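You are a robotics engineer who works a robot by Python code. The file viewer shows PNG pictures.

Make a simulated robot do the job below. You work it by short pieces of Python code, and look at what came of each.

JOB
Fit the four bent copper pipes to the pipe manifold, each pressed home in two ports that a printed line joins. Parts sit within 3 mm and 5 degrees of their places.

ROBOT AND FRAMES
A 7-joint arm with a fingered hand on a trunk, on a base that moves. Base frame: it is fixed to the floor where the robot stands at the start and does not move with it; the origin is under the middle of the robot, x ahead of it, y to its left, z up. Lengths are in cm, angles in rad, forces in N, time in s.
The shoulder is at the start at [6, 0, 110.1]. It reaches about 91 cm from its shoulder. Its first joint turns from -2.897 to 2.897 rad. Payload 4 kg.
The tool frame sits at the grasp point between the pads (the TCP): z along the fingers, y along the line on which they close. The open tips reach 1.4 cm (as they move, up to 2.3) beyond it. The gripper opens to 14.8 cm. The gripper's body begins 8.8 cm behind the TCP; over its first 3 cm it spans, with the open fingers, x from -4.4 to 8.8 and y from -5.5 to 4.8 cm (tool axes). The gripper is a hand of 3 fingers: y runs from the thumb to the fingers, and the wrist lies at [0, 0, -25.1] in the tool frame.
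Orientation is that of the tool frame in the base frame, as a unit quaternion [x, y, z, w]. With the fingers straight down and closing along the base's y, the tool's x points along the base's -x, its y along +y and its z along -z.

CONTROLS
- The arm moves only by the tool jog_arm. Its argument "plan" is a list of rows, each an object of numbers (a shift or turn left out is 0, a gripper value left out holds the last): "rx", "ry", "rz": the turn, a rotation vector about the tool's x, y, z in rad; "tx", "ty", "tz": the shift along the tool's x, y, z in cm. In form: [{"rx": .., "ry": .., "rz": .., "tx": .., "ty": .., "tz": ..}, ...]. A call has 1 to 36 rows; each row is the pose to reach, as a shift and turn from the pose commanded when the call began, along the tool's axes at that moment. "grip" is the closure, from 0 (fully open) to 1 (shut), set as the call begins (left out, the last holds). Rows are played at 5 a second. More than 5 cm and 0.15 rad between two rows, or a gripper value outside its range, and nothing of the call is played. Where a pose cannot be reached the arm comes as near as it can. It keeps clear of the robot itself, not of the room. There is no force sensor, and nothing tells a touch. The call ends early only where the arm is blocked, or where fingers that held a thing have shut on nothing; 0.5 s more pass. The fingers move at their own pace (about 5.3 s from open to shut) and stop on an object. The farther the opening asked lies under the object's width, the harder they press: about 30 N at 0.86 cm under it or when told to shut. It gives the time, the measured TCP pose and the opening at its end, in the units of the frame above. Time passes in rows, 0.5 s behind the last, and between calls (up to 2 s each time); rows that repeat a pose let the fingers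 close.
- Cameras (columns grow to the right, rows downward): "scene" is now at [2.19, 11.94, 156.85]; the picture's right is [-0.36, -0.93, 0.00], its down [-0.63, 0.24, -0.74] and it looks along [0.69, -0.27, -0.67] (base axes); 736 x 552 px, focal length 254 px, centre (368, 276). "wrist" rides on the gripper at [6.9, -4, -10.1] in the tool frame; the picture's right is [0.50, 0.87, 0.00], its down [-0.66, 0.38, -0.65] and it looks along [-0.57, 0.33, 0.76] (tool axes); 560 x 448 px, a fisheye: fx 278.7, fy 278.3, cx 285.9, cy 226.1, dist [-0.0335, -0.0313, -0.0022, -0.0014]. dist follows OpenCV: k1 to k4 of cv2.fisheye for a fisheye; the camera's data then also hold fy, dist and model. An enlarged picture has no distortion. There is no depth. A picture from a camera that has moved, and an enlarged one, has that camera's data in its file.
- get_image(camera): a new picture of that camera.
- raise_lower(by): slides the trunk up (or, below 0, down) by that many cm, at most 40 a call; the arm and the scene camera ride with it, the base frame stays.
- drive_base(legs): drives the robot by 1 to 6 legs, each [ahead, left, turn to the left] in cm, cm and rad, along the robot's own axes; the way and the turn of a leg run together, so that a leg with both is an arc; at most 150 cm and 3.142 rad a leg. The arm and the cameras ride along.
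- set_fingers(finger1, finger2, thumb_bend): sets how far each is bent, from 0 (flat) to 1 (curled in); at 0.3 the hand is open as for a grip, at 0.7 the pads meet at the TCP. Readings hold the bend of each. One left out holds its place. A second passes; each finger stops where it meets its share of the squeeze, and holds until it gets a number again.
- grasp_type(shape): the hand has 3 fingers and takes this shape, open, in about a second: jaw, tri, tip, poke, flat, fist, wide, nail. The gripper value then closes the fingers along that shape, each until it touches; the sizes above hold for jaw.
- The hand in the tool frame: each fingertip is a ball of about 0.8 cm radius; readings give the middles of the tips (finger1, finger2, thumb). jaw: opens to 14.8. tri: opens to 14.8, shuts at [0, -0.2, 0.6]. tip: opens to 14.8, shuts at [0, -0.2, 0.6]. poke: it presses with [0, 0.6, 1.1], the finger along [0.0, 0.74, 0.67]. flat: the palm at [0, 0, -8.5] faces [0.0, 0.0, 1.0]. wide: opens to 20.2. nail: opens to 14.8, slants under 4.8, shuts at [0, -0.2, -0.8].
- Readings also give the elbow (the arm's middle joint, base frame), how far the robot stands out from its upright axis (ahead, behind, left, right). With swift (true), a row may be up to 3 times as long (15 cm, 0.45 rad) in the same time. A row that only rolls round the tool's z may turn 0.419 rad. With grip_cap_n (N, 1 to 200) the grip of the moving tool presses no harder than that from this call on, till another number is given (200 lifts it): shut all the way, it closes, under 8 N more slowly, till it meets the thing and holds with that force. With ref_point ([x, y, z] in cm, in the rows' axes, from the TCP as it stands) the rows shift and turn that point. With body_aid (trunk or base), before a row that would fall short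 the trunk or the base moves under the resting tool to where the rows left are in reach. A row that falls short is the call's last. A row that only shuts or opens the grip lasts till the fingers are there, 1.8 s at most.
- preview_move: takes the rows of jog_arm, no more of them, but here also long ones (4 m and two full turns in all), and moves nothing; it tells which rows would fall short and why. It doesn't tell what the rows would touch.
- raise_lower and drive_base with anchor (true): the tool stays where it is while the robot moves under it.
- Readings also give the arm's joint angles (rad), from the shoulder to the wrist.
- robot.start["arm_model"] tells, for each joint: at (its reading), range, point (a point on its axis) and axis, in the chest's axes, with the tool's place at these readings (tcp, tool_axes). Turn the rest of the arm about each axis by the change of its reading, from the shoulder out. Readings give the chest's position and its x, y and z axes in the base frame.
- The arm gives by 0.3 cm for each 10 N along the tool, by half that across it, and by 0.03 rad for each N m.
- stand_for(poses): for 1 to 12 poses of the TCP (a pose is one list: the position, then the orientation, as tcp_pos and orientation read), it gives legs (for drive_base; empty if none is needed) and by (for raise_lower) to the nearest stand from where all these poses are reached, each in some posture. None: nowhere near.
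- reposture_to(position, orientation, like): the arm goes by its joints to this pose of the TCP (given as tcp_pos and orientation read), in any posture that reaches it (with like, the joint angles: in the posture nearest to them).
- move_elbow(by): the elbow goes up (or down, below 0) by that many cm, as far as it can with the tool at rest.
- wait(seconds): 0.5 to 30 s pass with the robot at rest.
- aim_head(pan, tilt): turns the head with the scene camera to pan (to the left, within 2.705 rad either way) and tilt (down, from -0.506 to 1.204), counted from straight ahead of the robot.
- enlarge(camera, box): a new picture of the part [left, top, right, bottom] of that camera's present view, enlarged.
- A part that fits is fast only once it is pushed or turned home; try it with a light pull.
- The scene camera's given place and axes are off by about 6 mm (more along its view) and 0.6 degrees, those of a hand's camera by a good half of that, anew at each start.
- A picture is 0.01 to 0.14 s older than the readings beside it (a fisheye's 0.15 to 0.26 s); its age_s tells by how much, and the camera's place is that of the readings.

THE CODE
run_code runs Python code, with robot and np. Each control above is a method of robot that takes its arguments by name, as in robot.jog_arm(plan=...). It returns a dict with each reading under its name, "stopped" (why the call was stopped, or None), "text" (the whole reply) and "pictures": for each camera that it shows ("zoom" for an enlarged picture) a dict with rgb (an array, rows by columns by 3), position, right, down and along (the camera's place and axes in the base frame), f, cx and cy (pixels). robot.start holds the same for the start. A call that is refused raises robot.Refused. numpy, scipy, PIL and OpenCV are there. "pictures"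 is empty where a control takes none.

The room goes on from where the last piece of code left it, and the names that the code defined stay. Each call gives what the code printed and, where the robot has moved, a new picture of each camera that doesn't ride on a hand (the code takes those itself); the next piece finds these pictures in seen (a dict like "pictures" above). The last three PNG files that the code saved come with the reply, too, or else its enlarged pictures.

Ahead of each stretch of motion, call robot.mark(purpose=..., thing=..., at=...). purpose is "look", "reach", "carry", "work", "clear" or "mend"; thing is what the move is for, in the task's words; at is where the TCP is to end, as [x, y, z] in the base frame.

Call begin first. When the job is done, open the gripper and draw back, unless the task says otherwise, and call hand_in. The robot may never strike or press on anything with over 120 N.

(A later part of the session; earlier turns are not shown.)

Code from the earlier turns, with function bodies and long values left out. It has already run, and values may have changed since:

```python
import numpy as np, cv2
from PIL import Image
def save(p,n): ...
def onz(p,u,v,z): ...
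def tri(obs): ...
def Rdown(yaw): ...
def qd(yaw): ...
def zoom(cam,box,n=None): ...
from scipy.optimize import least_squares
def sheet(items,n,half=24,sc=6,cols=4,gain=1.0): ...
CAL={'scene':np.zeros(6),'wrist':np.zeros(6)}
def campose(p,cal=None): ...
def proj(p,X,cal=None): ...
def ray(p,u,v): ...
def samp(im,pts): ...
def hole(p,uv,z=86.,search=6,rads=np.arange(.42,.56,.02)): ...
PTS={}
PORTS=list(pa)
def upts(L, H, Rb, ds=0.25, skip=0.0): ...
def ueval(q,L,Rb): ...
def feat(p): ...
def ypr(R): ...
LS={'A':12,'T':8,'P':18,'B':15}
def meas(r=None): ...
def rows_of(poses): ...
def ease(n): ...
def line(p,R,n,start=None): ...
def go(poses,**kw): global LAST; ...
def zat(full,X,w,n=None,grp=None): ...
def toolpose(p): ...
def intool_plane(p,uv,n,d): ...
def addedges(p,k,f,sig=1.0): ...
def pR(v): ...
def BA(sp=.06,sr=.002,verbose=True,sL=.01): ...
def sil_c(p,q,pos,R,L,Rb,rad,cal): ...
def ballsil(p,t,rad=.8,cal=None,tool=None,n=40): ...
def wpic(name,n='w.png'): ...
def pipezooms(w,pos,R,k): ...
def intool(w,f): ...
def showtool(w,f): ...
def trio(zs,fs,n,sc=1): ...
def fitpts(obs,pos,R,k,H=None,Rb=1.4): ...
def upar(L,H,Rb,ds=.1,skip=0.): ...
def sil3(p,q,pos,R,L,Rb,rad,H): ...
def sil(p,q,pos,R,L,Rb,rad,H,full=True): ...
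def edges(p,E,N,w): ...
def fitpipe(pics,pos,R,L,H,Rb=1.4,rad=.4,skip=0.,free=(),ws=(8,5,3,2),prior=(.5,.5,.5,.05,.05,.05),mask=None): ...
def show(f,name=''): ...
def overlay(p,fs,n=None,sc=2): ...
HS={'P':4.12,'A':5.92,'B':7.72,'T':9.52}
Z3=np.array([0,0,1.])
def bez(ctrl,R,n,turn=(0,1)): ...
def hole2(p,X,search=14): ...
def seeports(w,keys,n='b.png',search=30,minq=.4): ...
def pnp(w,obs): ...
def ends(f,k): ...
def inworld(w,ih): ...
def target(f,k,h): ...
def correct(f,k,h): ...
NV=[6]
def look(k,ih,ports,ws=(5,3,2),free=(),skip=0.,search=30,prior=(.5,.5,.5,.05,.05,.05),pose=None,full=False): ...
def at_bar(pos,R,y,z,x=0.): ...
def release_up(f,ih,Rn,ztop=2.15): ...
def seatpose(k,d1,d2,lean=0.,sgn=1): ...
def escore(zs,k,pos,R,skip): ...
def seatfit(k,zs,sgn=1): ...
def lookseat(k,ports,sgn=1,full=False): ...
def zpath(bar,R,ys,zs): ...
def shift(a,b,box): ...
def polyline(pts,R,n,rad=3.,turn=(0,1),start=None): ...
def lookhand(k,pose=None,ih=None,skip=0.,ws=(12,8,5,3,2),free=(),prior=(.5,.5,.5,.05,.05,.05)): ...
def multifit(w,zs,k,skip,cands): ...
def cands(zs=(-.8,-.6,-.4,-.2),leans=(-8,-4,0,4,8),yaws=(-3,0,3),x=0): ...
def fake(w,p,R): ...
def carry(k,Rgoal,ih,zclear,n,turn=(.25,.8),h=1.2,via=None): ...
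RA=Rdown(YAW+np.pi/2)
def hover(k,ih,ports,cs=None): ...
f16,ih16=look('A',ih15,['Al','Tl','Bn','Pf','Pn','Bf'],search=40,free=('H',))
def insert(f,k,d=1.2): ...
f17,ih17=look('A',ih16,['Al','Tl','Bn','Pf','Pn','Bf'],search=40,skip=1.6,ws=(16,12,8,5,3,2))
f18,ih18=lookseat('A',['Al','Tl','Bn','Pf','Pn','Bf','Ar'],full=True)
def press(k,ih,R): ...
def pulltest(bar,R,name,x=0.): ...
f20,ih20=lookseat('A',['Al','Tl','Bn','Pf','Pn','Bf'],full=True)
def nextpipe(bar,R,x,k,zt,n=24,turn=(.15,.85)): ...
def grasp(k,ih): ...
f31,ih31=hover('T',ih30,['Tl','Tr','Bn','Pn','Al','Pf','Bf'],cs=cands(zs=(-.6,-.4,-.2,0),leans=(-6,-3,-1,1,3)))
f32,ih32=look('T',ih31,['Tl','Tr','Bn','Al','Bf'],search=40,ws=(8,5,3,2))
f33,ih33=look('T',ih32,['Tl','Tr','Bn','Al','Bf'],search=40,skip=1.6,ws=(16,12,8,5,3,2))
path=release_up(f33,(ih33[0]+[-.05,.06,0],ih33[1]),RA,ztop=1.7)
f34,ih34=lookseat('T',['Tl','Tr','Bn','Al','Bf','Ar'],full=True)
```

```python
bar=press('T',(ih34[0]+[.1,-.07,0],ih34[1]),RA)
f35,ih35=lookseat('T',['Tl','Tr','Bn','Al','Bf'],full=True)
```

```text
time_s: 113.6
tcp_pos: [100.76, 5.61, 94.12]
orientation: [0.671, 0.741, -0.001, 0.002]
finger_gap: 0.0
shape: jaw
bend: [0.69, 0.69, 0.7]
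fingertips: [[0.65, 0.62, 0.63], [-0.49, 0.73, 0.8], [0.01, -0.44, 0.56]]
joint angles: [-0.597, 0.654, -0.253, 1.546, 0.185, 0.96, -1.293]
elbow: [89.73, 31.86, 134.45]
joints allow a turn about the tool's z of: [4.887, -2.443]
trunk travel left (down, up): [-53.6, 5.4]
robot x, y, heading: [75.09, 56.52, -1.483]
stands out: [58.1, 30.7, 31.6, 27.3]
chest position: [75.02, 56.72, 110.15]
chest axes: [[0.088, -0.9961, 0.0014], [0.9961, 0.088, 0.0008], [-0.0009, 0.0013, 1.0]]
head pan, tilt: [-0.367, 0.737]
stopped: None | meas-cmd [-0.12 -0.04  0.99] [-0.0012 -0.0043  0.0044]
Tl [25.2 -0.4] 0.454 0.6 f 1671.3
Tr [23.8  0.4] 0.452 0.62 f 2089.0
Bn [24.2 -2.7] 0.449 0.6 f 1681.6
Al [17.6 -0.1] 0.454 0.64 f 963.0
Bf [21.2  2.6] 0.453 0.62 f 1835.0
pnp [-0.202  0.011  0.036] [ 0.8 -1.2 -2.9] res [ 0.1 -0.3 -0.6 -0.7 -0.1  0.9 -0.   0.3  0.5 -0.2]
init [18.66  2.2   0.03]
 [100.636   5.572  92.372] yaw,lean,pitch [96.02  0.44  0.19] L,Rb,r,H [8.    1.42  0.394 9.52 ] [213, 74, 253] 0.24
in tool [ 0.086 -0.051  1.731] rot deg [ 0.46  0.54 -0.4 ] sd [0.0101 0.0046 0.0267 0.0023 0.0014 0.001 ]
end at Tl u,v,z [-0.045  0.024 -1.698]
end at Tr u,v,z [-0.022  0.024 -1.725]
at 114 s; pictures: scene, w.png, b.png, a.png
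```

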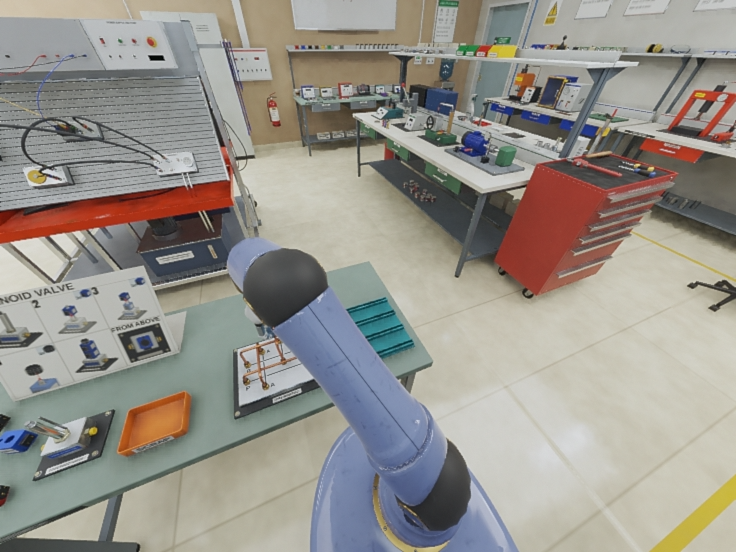

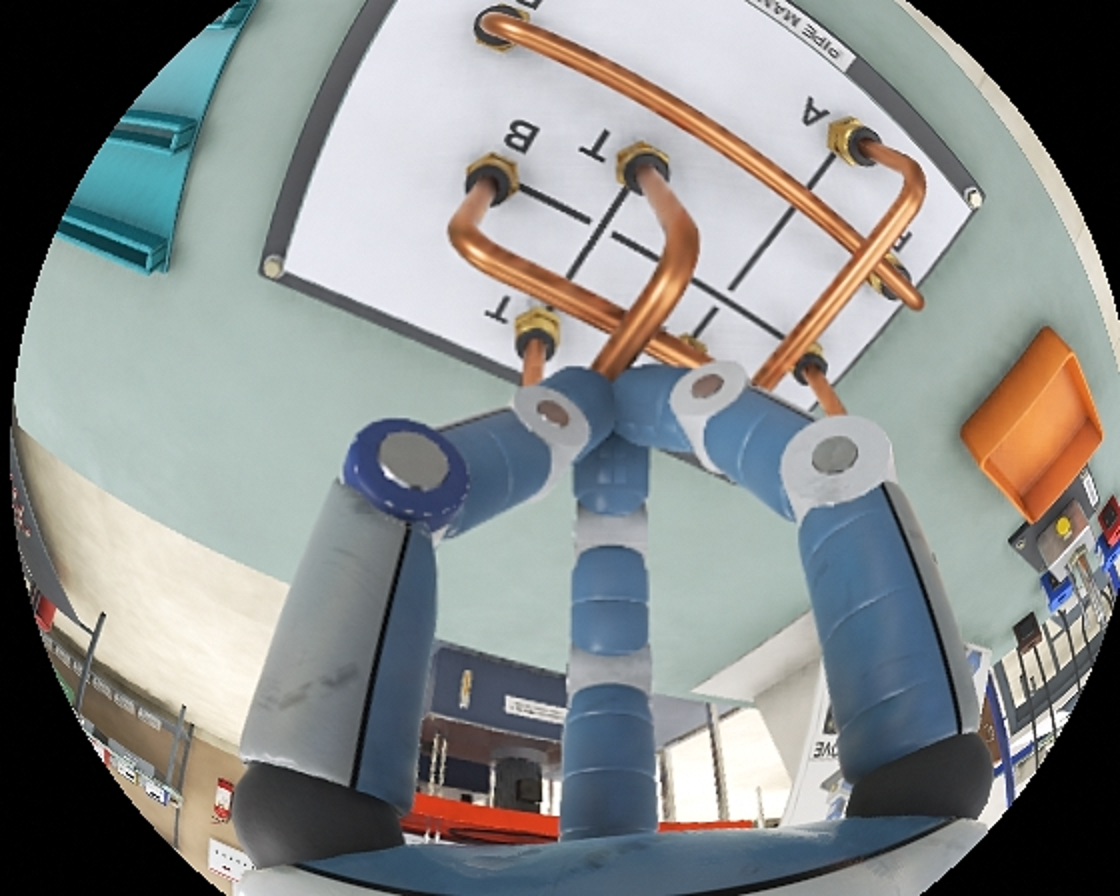

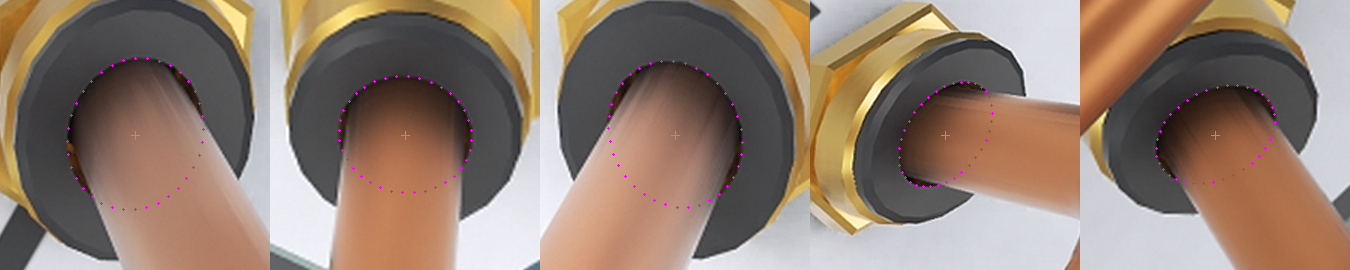

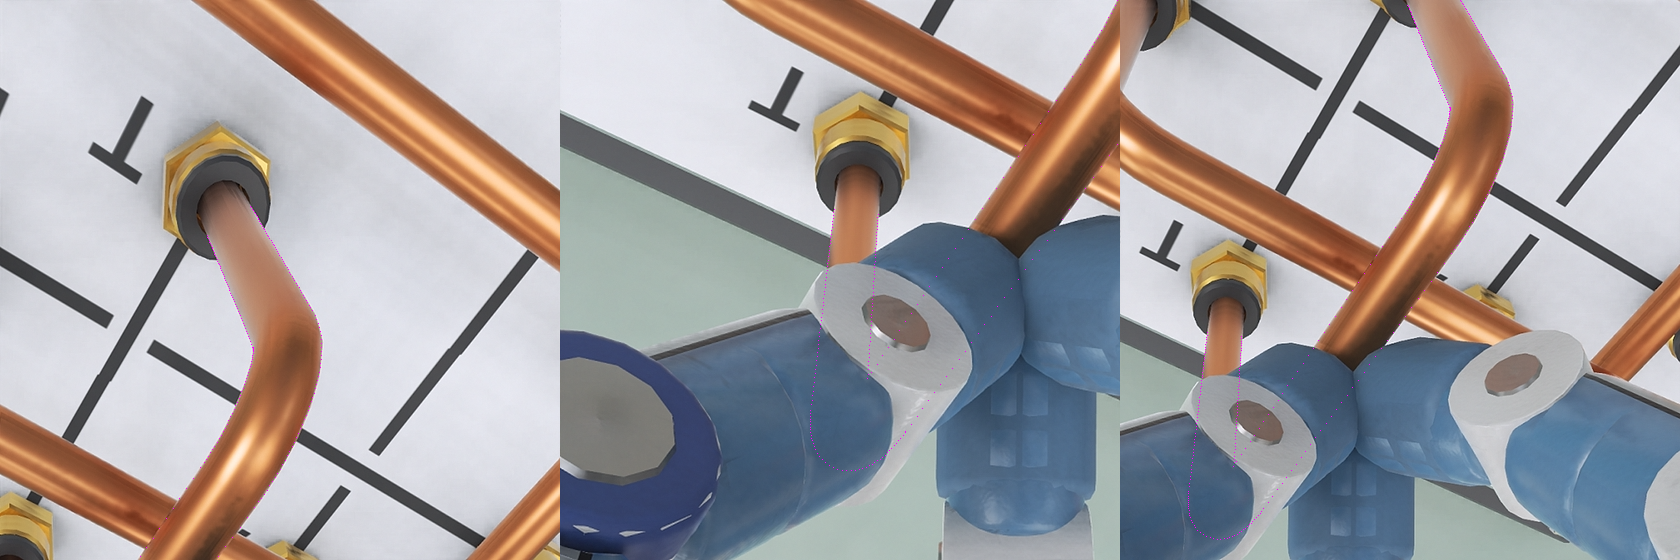

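```python
bar=bar-[0,0,.15];x=.8
zs=[1.05,1.6,1.8,1.68,1.35,.88,.45,.25];ys=[-.26,-.36,-.46,-.52,-.52,-.52,-.48,-.43];xs=x*np.array([0,0,.05,.25,.55,.85,1,1])
robot.mark(purpose='work',thing='T pipe, light pull to check that it holds',at=[float(v) for v in at_bar(bar,RA,-.43,.6,x)[0]])
go([at_bar(bar,RA,y,z,xx) for y,z,xx in zip(ys,zs,xs)],grip=.8)
r=go([at_bar(bar,RA,-.43,z,x) for z in(.25,.32,.48,.6)],grip=1.0,grip_cap_n=10)
f36,ih36=lookseat('T',['Tl','Tr','Bn','Al','Bf'],full=True)
```

```text
time_s: 115.5
tcp_pos: [101.14, 4.99, 92.7]
orientation: [0.67, 0.742, 0.002, -0.001]
finger_gap: 2.97
shape: jaw
bend: [0.62, 0.62, 0.62]
fingertips: [[1.89, 1.15, 0.57], [-1.94, 1.2, 0.68], [0.04, -2.3, 0.67]]
joint angles: [-0.585, 0.695, -0.241, 1.52, 0.19, 0.951, -1.297]
elbow: [90.14, 31.15, 133.23]
joints allow a turn about the tool's z of: [4.887, -2.443]
trunk travel left (down, up): [-53.6, 5.4]
robot x, y, heading: [75.09, 56.52, -1.481]
stands out: [59.7, 30.7, 31.6, 27.3]
chest position: [75.12, 56.59, 110.16]
chest axes: [[0.0881, -0.9961, 0.0], [0.9961, 0.0881, -0.0001], [0.0001, 0.0, 1.0]]
head pan, tilt: [-0.367, 0.737]
stopped: None | meas-cmd [-0.04  0.11 -0.01] [-0.0016  0.0042  0.0016]
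time_s: 117.8
tcp_pos: [101.19, 4.89, 92.65]
orientation: [0.671, 0.742, 0.002, -0.001]
finger_gap: 0.52
shape: jaw
bend: [0.71, 0.71, 0.67]
fingertips: [[0.52, 0.28, 0.59], [-0.63, 0.23, 0.5], [0.03, -1.36, 0.61]]
joint angles: [-0.583, 0.695, -0.239, 1.52, 0.19, 0.949, -1.297]
elbow: [89.87, 31.11, 133.93]
joints allow a turn about the tool's z of: [4.887, -2.443]
trunk travel left (down, up): [-53.6, 5.4]
robot x, y, heading: [75.09, 56.52, -1.481]
stands out: [59.0, 30.7, 31.6, 27.2]
chest position: [75.08, 56.5, 110.18]
chest axes: [[0.0881, -0.9961, -0.0007], [0.9961, 0.0881, -0.0004], [0.0004, -0.0007, 1.0]]
head pan, tilt: [-0.367, 0.737]
stopped: None | meas-cmd [ 0.01  0.01 -0.41] [-0.0016  0.0042  0.0031]
Tl [23.4  3.1] 0.456 0.58 f 1583.5
Tr [22.8  8.9] 0.455 0.53 f 2089.0
Bn [20.7  3.4] 0.453 0.6 f 1609.3
Al [17.7  0.1] 0.455 0.64 f 836.9
Bf [23.3  7. ] 0.454 0.64 f 1760.6
pnp [-0.186 -0.059  0.103] [ 1.7 -1.5 -0.3] res [ 0.2  0.2 -0.5 -1.  -0.3  0.6 -0.1  0.3  0.6 -0. ]
init [20.41  1.7   0.  ]
 [100.618   5.568  92.412] yaw,lean,pitch [95.94  0.51  0.19] L,Rb,r,H [8.    1.42  0.394 9.52 ] [211, 105, 231] 0.24
in tool [ 0.835 -0.431  0.161] rot deg [ 0.58  0.06 -0.26] sd [0.0026 0.0024 0.006  0.0015 0.0008 0.0005]
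end at Tl u,v,z [-0.069  0.023 -1.657]
end at Tr u,v,z [-0.057  0.023 -1.685]
at 118 s; pictures: scene, w.png, b.png, a.png
```

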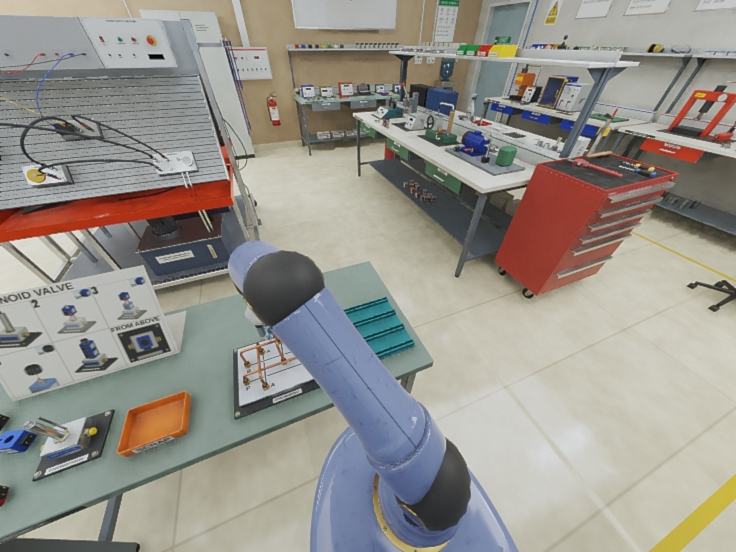

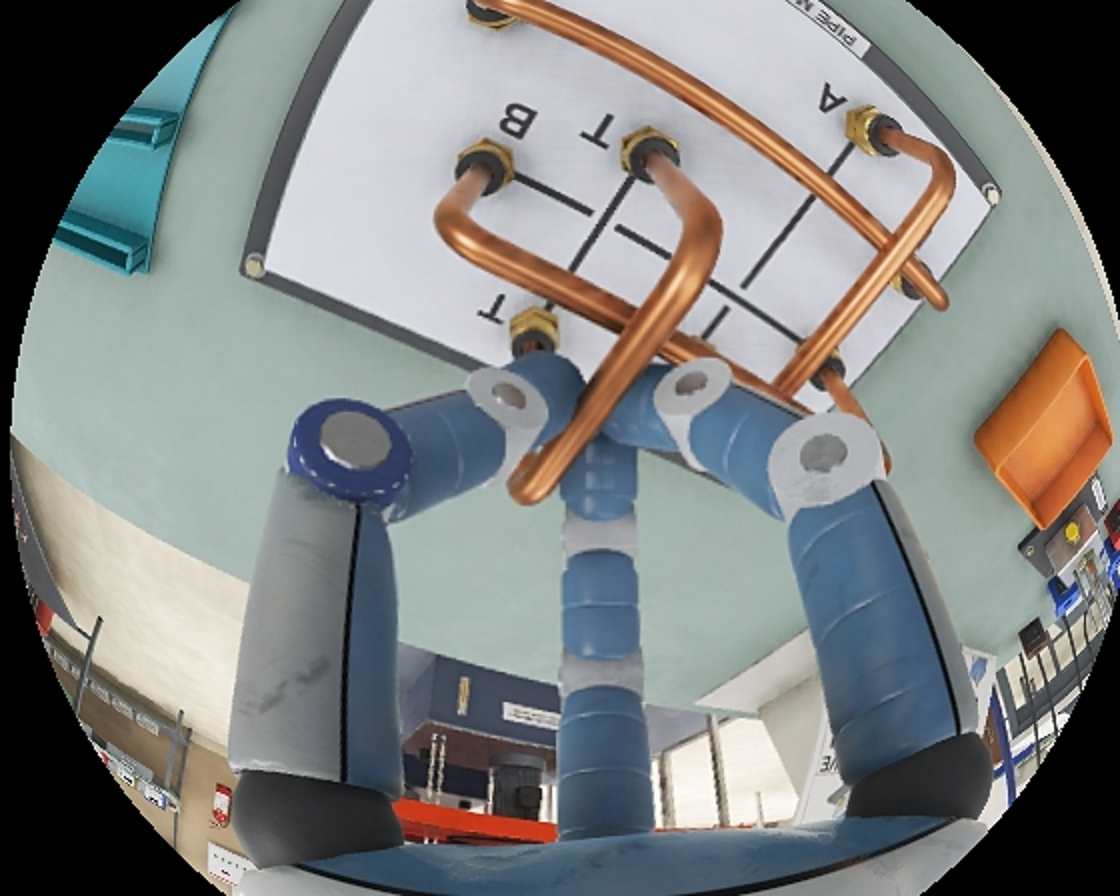

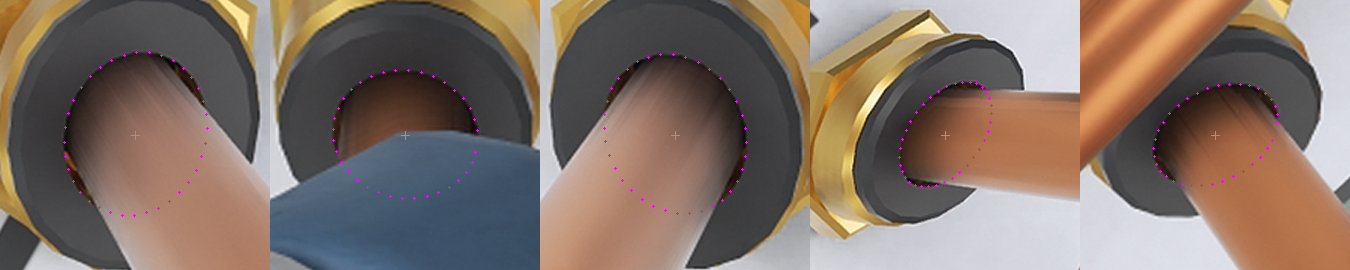

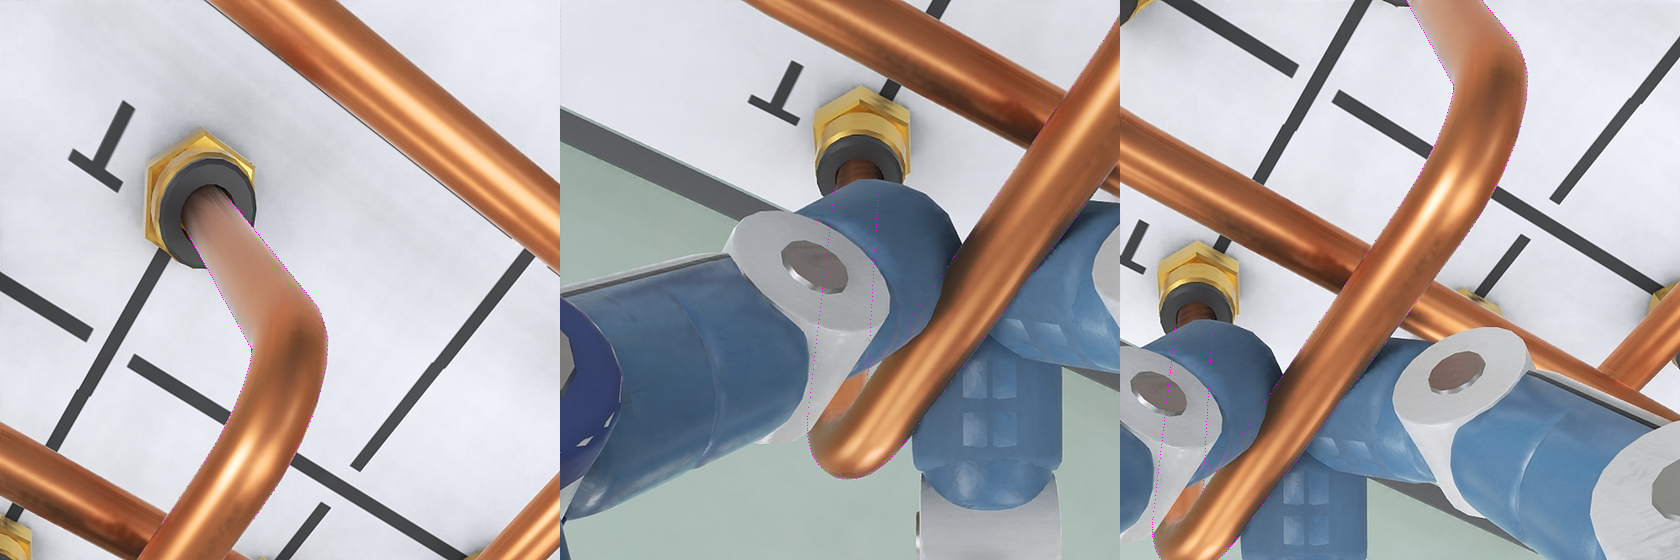

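```python
first=[at_bar(bar,RA,-.46,.42,x),at_bar(bar,RA,-.52,.4,x)]
end=np.array([82.,18.,108.])
path=first+polyline([first[-1][0]+8*Z3,end],RA,18,start=first[-1])
robot.mark(purpose='clear',thing='pipe manifold with the four pipes',at=[float(v) for v in end])
r=go(path,grip=0.0,grip_cap_n=200)
NV[0]+=1;w=wpic('w%d'%NV[0],None)
Sf=robot.get_image(camera='scene')['pictures']['scene'];Sf['cam']='scene';Sf['grp']='s1'
sf=zoom('scene',[222,312,346,405],'a.png');sf['grp']='s1'
o=seeports(w,PORTS,n=None,search=20);pnp(w,o)
wf=zat(w,np.array([102,8.5,86.5]),170,'b.png')
for k in 'PABT':
    p0_,R0_=seatpose(k,1.7,1.7);wk=zat(w,p0_-Z3*1.5,130)
    f=fitpipe([wk,wf],p0_,R0_,LS[k],HS[k],Rb=1.42,rad=.394,skip=2.1,ws=(5,3,2),prior=(.3,.3,.3,.03,.03,.03));show(f,k);ends(f,k)
Image.open('b.png').resize((1008,1008),Image.BICUBIC).save('b.png')
```

```text
time_s: 122.1
tcp_pos: [81.99, 18.05, 107.95]
orientation: [0.671, 0.742, 0.002, 0.001]
finger_gap: 14.77
shape: jaw
bend: [0.3, 0.3, 0.29]
fingertips: [[7.04, 4.07, 0.55], [-7.06, 4.13, 0.59], [0.02, -8.2, 0.56]]
joint angles: [-0.452, -0.037, -0.342, 2.059, -0.01, 1.117, -1.466]
elbow: [75.49, 48.2, 143.99]
joints allow a turn about the tool's z of: [4.363, -1.571]
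trunk travel left (down, up): [-53.6, 5.4]
robot x, y, heading: [75.09, 56.52, -1.481]
stands out: [47.2, 30.7, 31.6, 27.2]
chest position: [75.01, 56.56, 110.09]
chest axes: [[0.0881, -0.9961, 0.0001], [0.9961, 0.0881, 0.0], [0.0, 0.0001, 1.0]]
head pan, tilt: [-0.367, 0.737]
stopped: None | meas-cmd [-0.01  0.05 -0.05] [-0.0043  0.0012  0.0031]
Pf [9.9 4.6] 0.45 0.46 f 1863.3
Bf [  4.  -15.4] 0.43 0.17 f 2004.3
Ar [7.9 4.9] 0.427 0.53 f 2089.0
Tr [7.9 5.6] 0.443 0.32 f 2089.0
Al [10.   4.2] 0.452 0.65 f 1850.6
Tl [9.2 5.1] 0.454 0.62 f 2089.0
Bn [8.8 5.2] 0.456 0.44 f 2089.0
Pn [8.5 4.8] 0.454 0.61 f 2089.0
pnp [-0.054 -0.058  0.075] [ 1.1 -2.4 -0.2] res [-0.4  0.1  0.9  0.4  0.2 -0.4 -0.4  0.1 -0.2 -0.1 -0.5 -0.2  0.3 -0. ]
P [102.101  12.147  86.758] yaw,lean,pitch [6.18 0.11 0.39] L,Rb,r,H [18.     1.42   0.394  4.12 ] [345, 344] 0.09
end at Pf u,v,z [ 0.198 -0.07  -1.865]
end at Pn u,v,z [ 0.196 -0.15  -1.987]
A [106.239  10.153  88.743] yaw,lean,pitch [95.76 -0.19 -0.14] L,Rb,r,H [12.     1.42   0.394  5.92 ] [354, 347] 0.22
end at Al u,v,z [ 0.119 -0.041 -1.754]
end at Ar u,v,z [ 0.093 -0.04  -1.725]
B [103.651   6.766  90.438] yaw,lean,pitch [ 6.29 -0.04  0.27] L,Rb,r,H [15.     1.42   0.394  7.72 ] [451, 462] 0.24
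end at Bf u,v,z [ 0.201 -0.094 -1.809]
end at Bn u,v,z [ 0.201 -0.175 -1.881]
T [100.664   5.542  92.356] yaw,lean,pitch [95.79  0.06 -0.13] L,Rb,r,H [8.    1.42  0.394 9.52 ] [480, 483] 0.27
end at Tl u,v,z [ 0.059 -0.06  -1.736]
end at Tr u,v,z [ 0.05  -0.06  -1.719]
at 122 s; pictures: scene, a.png, b.png
```

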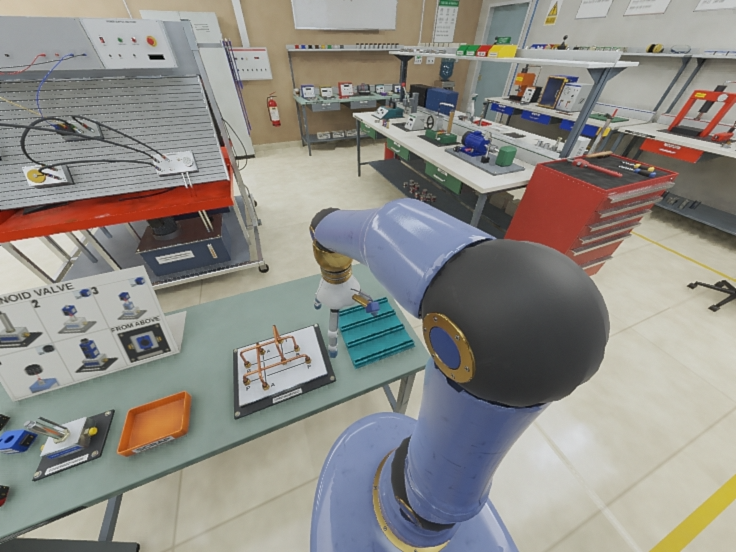

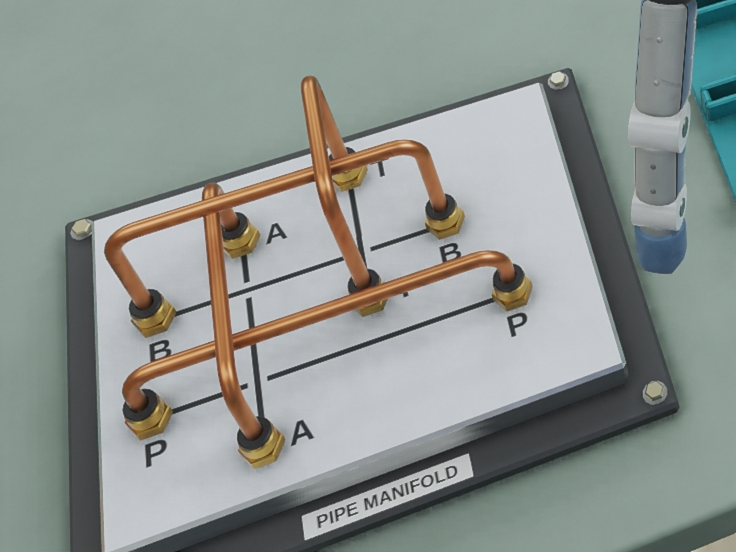

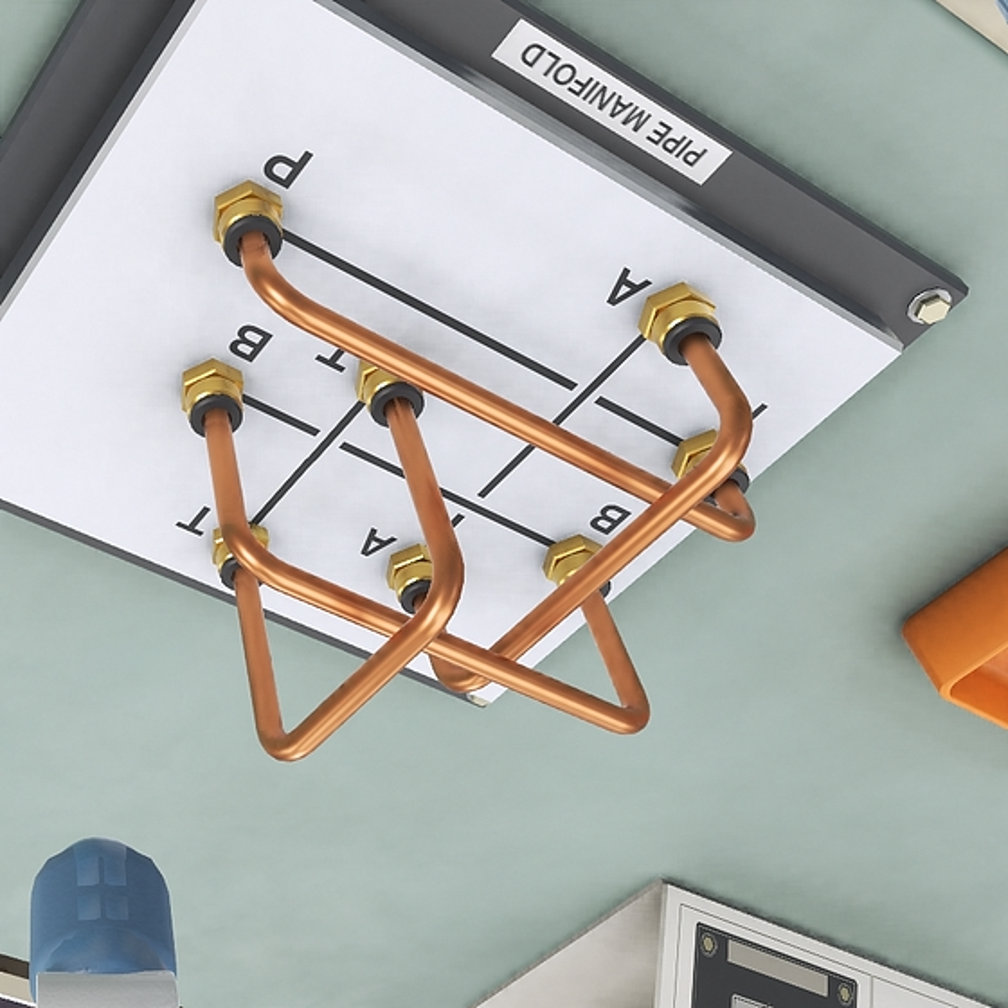

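```python
sf['grp']='sf';CAL['sf']=CAL['s1'].copy();ob=[]
for k in PORTS:
    c,rad,q,e=hole2(sf,PTS[k],5)
    if q>.35: ob.append((k,c))
s=least_squares(lambda x:np.concatenate([(proj(sf,PTS[k],{'scene':CAL['scene'],'sf':x})-c)/.5 for k,c in ob]+[x/np.array([.1]*3+[.003]*3)]),np.zeros(6),loss='soft_l1',x_scale='jac');CAL['sf']=s.x
print([k for k,c in ob],np.round(s.fun[:-6],1))
for k in 'PABT':
    f=fitpipe([sf,wf],*seatpose(k,1.7,1.7),LS[k],HS[k],Rb=1.42,rad=.39,free=('rad',),skip=2.1,ws=(5,3,2),prior=(.3,.3,.3,.03,.03,.03));show(f,k);ends(f,k)
```

```text
['Pf', 'Bf', 'Ar', 'Tr', 'Al', 'Tl', 'Bn', 'Pn'] [ -0.4  -0.2   1.   -0.3   0.4  -0.5  -2.9   7.4   0.4   0.8   1.3   0.3   0.    0.1 -10.4  -6.8]
P [101.915  12.279  87.092] yaw,lean,pitch [ 5.8   0.19 -0.54] L,Rb,r,H [18.     1.42   0.379  4.12 ] [394, 348] 0.23
end at Pf u,v,z [-0.04   0.028 -1.676]
end at Pn u,v,z [-0.042  0.065 -1.507]
A [106.166  10.179  88.817] yaw,lean,pitch [96.12  0.23  0.24] L,Rb,r,H [12.     1.42   0.378  5.92 ] [307, 360] 0.23
end at Al u,v,z [-0.031  0.031 -1.641]
end at Ar u,v,z [ 0.017  0.032 -1.691]
B [103.51    6.871  90.613] yaw,lean,pitch [ 5.99  0.31 -0.19] L,Rb,r,H [15.     1.42   0.378  7.72 ] [503, 467] 0.24
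end at Bf u,v,z [ 0.009  0.032 -1.695]
end at Bn u,v,z [ 0.009  0.03  -1.645]
T [100.641   5.568  92.401] yaw,lean,pitch [96.03  0.4   0.2 ] L,Rb,r,H [8.   1.42 0.38 9.52] [375, 485] 0.25
end at Tl u,v,z [-0.034  0.022 -1.668]
end at Tr u,v,z [-0.01   0.022 -1.696]
at 122 s; pictures: none, as the robot has not moved
```

```python
ob2=[(k,c) for k,c in ob if k not in('Tr','Pn')]
s=least_squares(lambda x:np.concatenate([(proj(sf,PTS[k],{'scene':CAL['scene'],'sf':x})-c)/.5 for k,c in ob2]+[x/np.array([.1]*3+[.003]*3)]),np.zeros(6),x_scale='jac');CAL['sf']=s.x
fs=[]
for k in 'PABT':
    p0_,R0_=seatpose(k,1.7,1.7)
    f=fitpipe([sf,wf],p0_,R0_,LS[k],HS[k],Rb=1.42,rad=.385,free=('rad','Rb'),skip=2.1,ws=(3,2,2),prior=(.3,.3,.3,.03,.03,.03));show(f,k);ends(f,k)
    g_=dict(f);g_.update(pos=p0_,R=R0_,Rb=1.42,rad=.39,q=f['q'][::3]);fs.append(g_)
overlay(sf,fs,'a.png');overlay(wf,fs,'b.png');
```

```text
P [101.909  12.273  87.076] yaw,lean,pitch [ 5.88 -0.03 -0.3 ] L,Rb,r,H [18.     1.454  0.379  4.12 ] [394, 349] 0.22
end at Pf u,v,z [-0.029  0.019 -1.654]
end at Pn u,v,z [-0.031  0.032 -1.561]
A [106.152  10.182  88.831] yaw,lean,pitch [96.02  0.11  0.19] L,Rb,r,H [12.     1.434  0.378  5.92 ] [307, 359] 0.24
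end at Al u,v,z [-0.022  0.031 -1.632]
end at Ar u,v,z [ 0.006  0.032 -1.673]
B [103.485   6.891  90.646] yaw,lean,pitch [ 5.96  0.25 -0.15] L,Rb,r,H [15.     1.446  0.378  7.72 ] [503, 469] 0.24
end at Bf u,v,z [-0.009  0.043 -1.657]
end at Bn u,v,z [-0.009  0.048 -1.616]
T [100.609   5.591  92.444] yaw,lean,pitch [95.96  0.31  0.1 ] L,Rb,r,H [8.    1.475 0.381 9.52 ] [374, 484] 0.24
end at Tl u,v,z [-0.043  0.032 -1.632]
end at Tr u,v,z [-0.029  0.031 -1.646]
at 122 s; pictures: a.png, b.png
```

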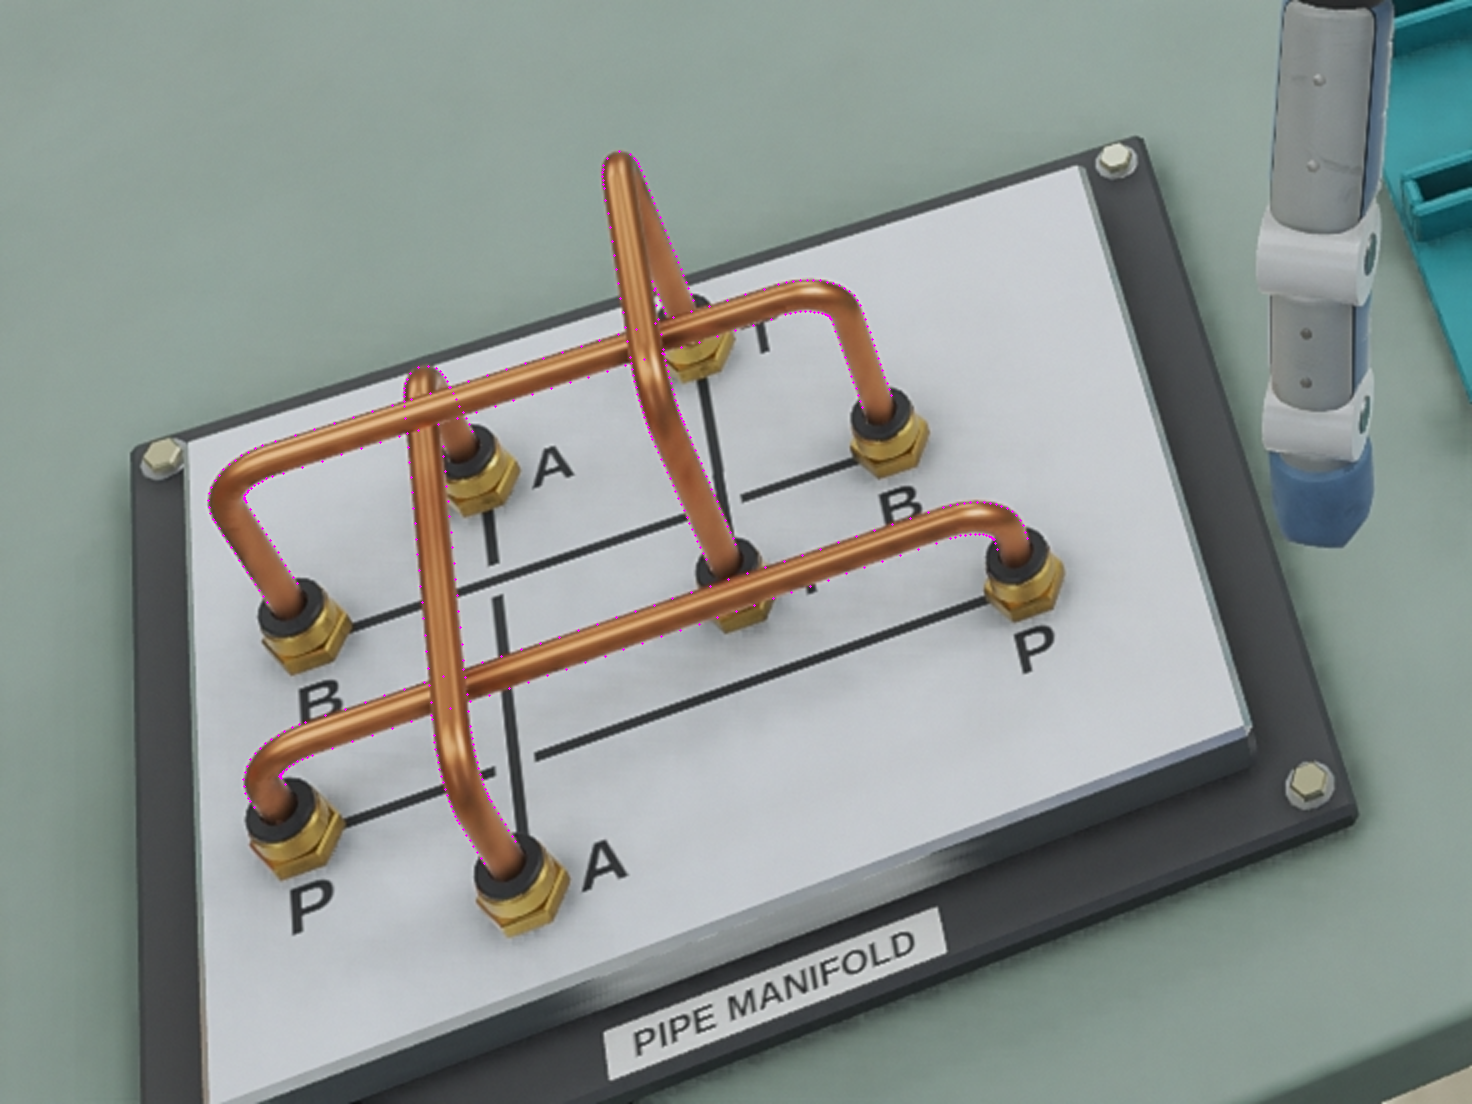

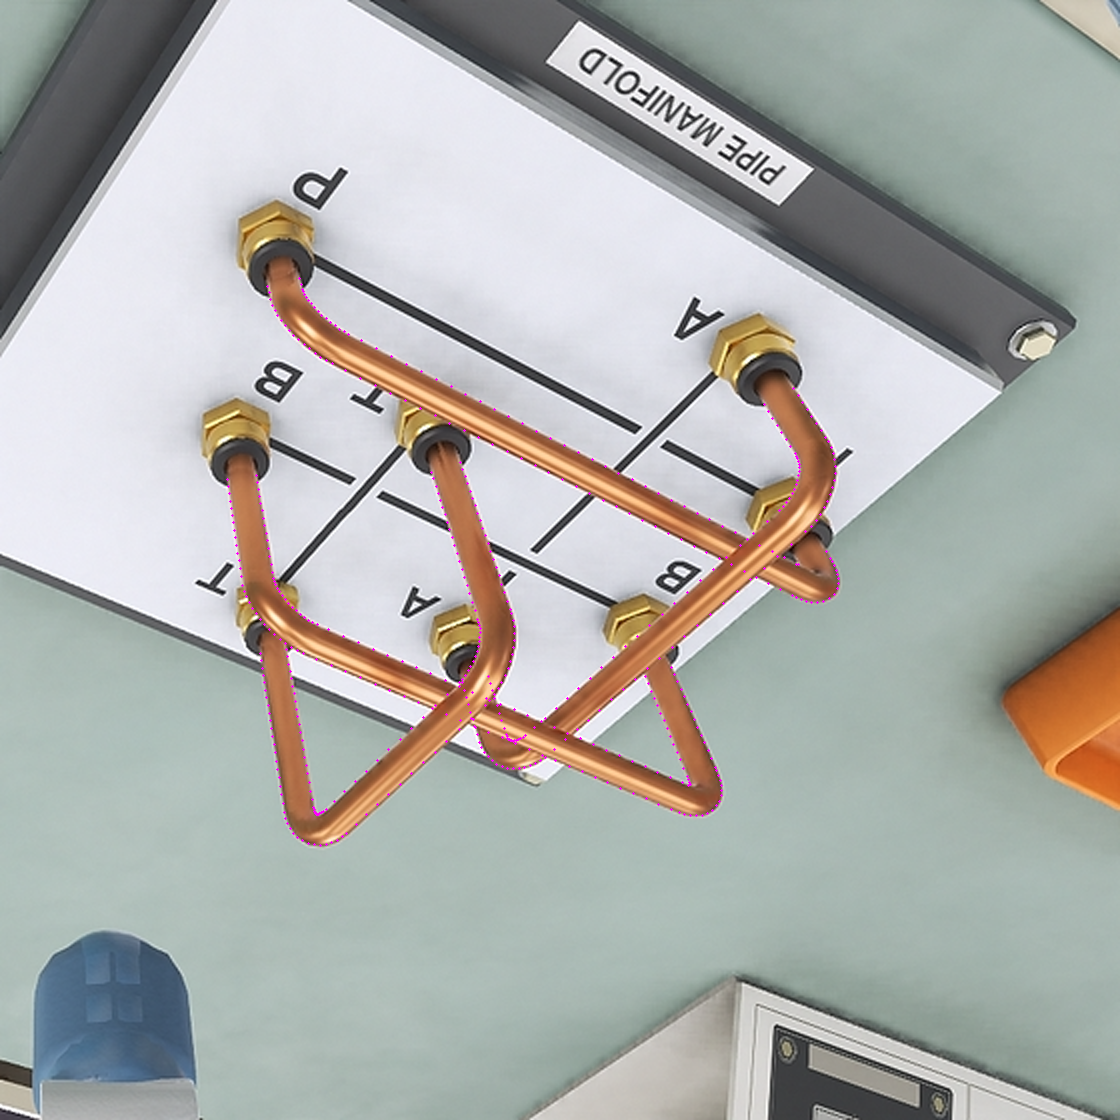

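```python
for nm,ff in(('f16',f16),('f17',f17),('f18',f18),('f20',f20)):
    pics=[o[0] for o in ff['obs'] if o[1] in('Pn','Pf')]+[ff['zs'][2]]
    f=fitpipe(pics,*seatpose('P',1.64,1.64),18,HS['P'],Rb=1.42,rad=.394,skip=2.1,ws=(8,5,3,2),prior=(.3,.3,.3,.03,.03,.03));show(f,nm);ends(f,'P')
```

```text
f16 [101.896  12.252  86.993] yaw,lean,pitch [ 5.98 -0.06  0.21] L,Rb,r,H [18.     1.42   0.394  4.12 ] [69, 84, 119] 0.24
end at Pf u,v,z [-0.008  0.012 -1.657]
end at Pn u,v,z [-0.01  -0.004 -1.723]
f17 [101.893  12.249  86.995] yaw,lean,pitch [ 5.97 -0.08  0.19] L,Rb,r,H [18.     1.42   0.394  4.12 ] [68, 84, 100] 0.26
end at Pf u,v,z [-0.012  0.007 -1.658]
end at Pn u,v,z [-0.015 -0.007 -1.719]
f18 [101.862  12.239  86.98 ] yaw,lean,pitch [6.04 0.39 0.43] L,Rb,r,H [18.     1.42   0.394  4.12 ] [44, 86, 112] 0.25
end at Pf u,v,z [-0.027  0.045 -1.636]
end at Pn u,v,z [-0.03   0.01  -1.771]
f20 [101.882  12.249  86.993] yaw,lean,pitch [ 5.97 -0.12  0.24] L,Rb,r,H [18.     1.42   0.394  4.12 ] [75, 81, 109] 0.23
end at Pf u,v,z [-0.02   0.005 -1.653]
end at Pn u,v,z [-0.023 -0.01  -1.728]
at 122 s; pictures: none, as the robot has not moved
```

Request:
hand_in()

```text
Handed in.
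```

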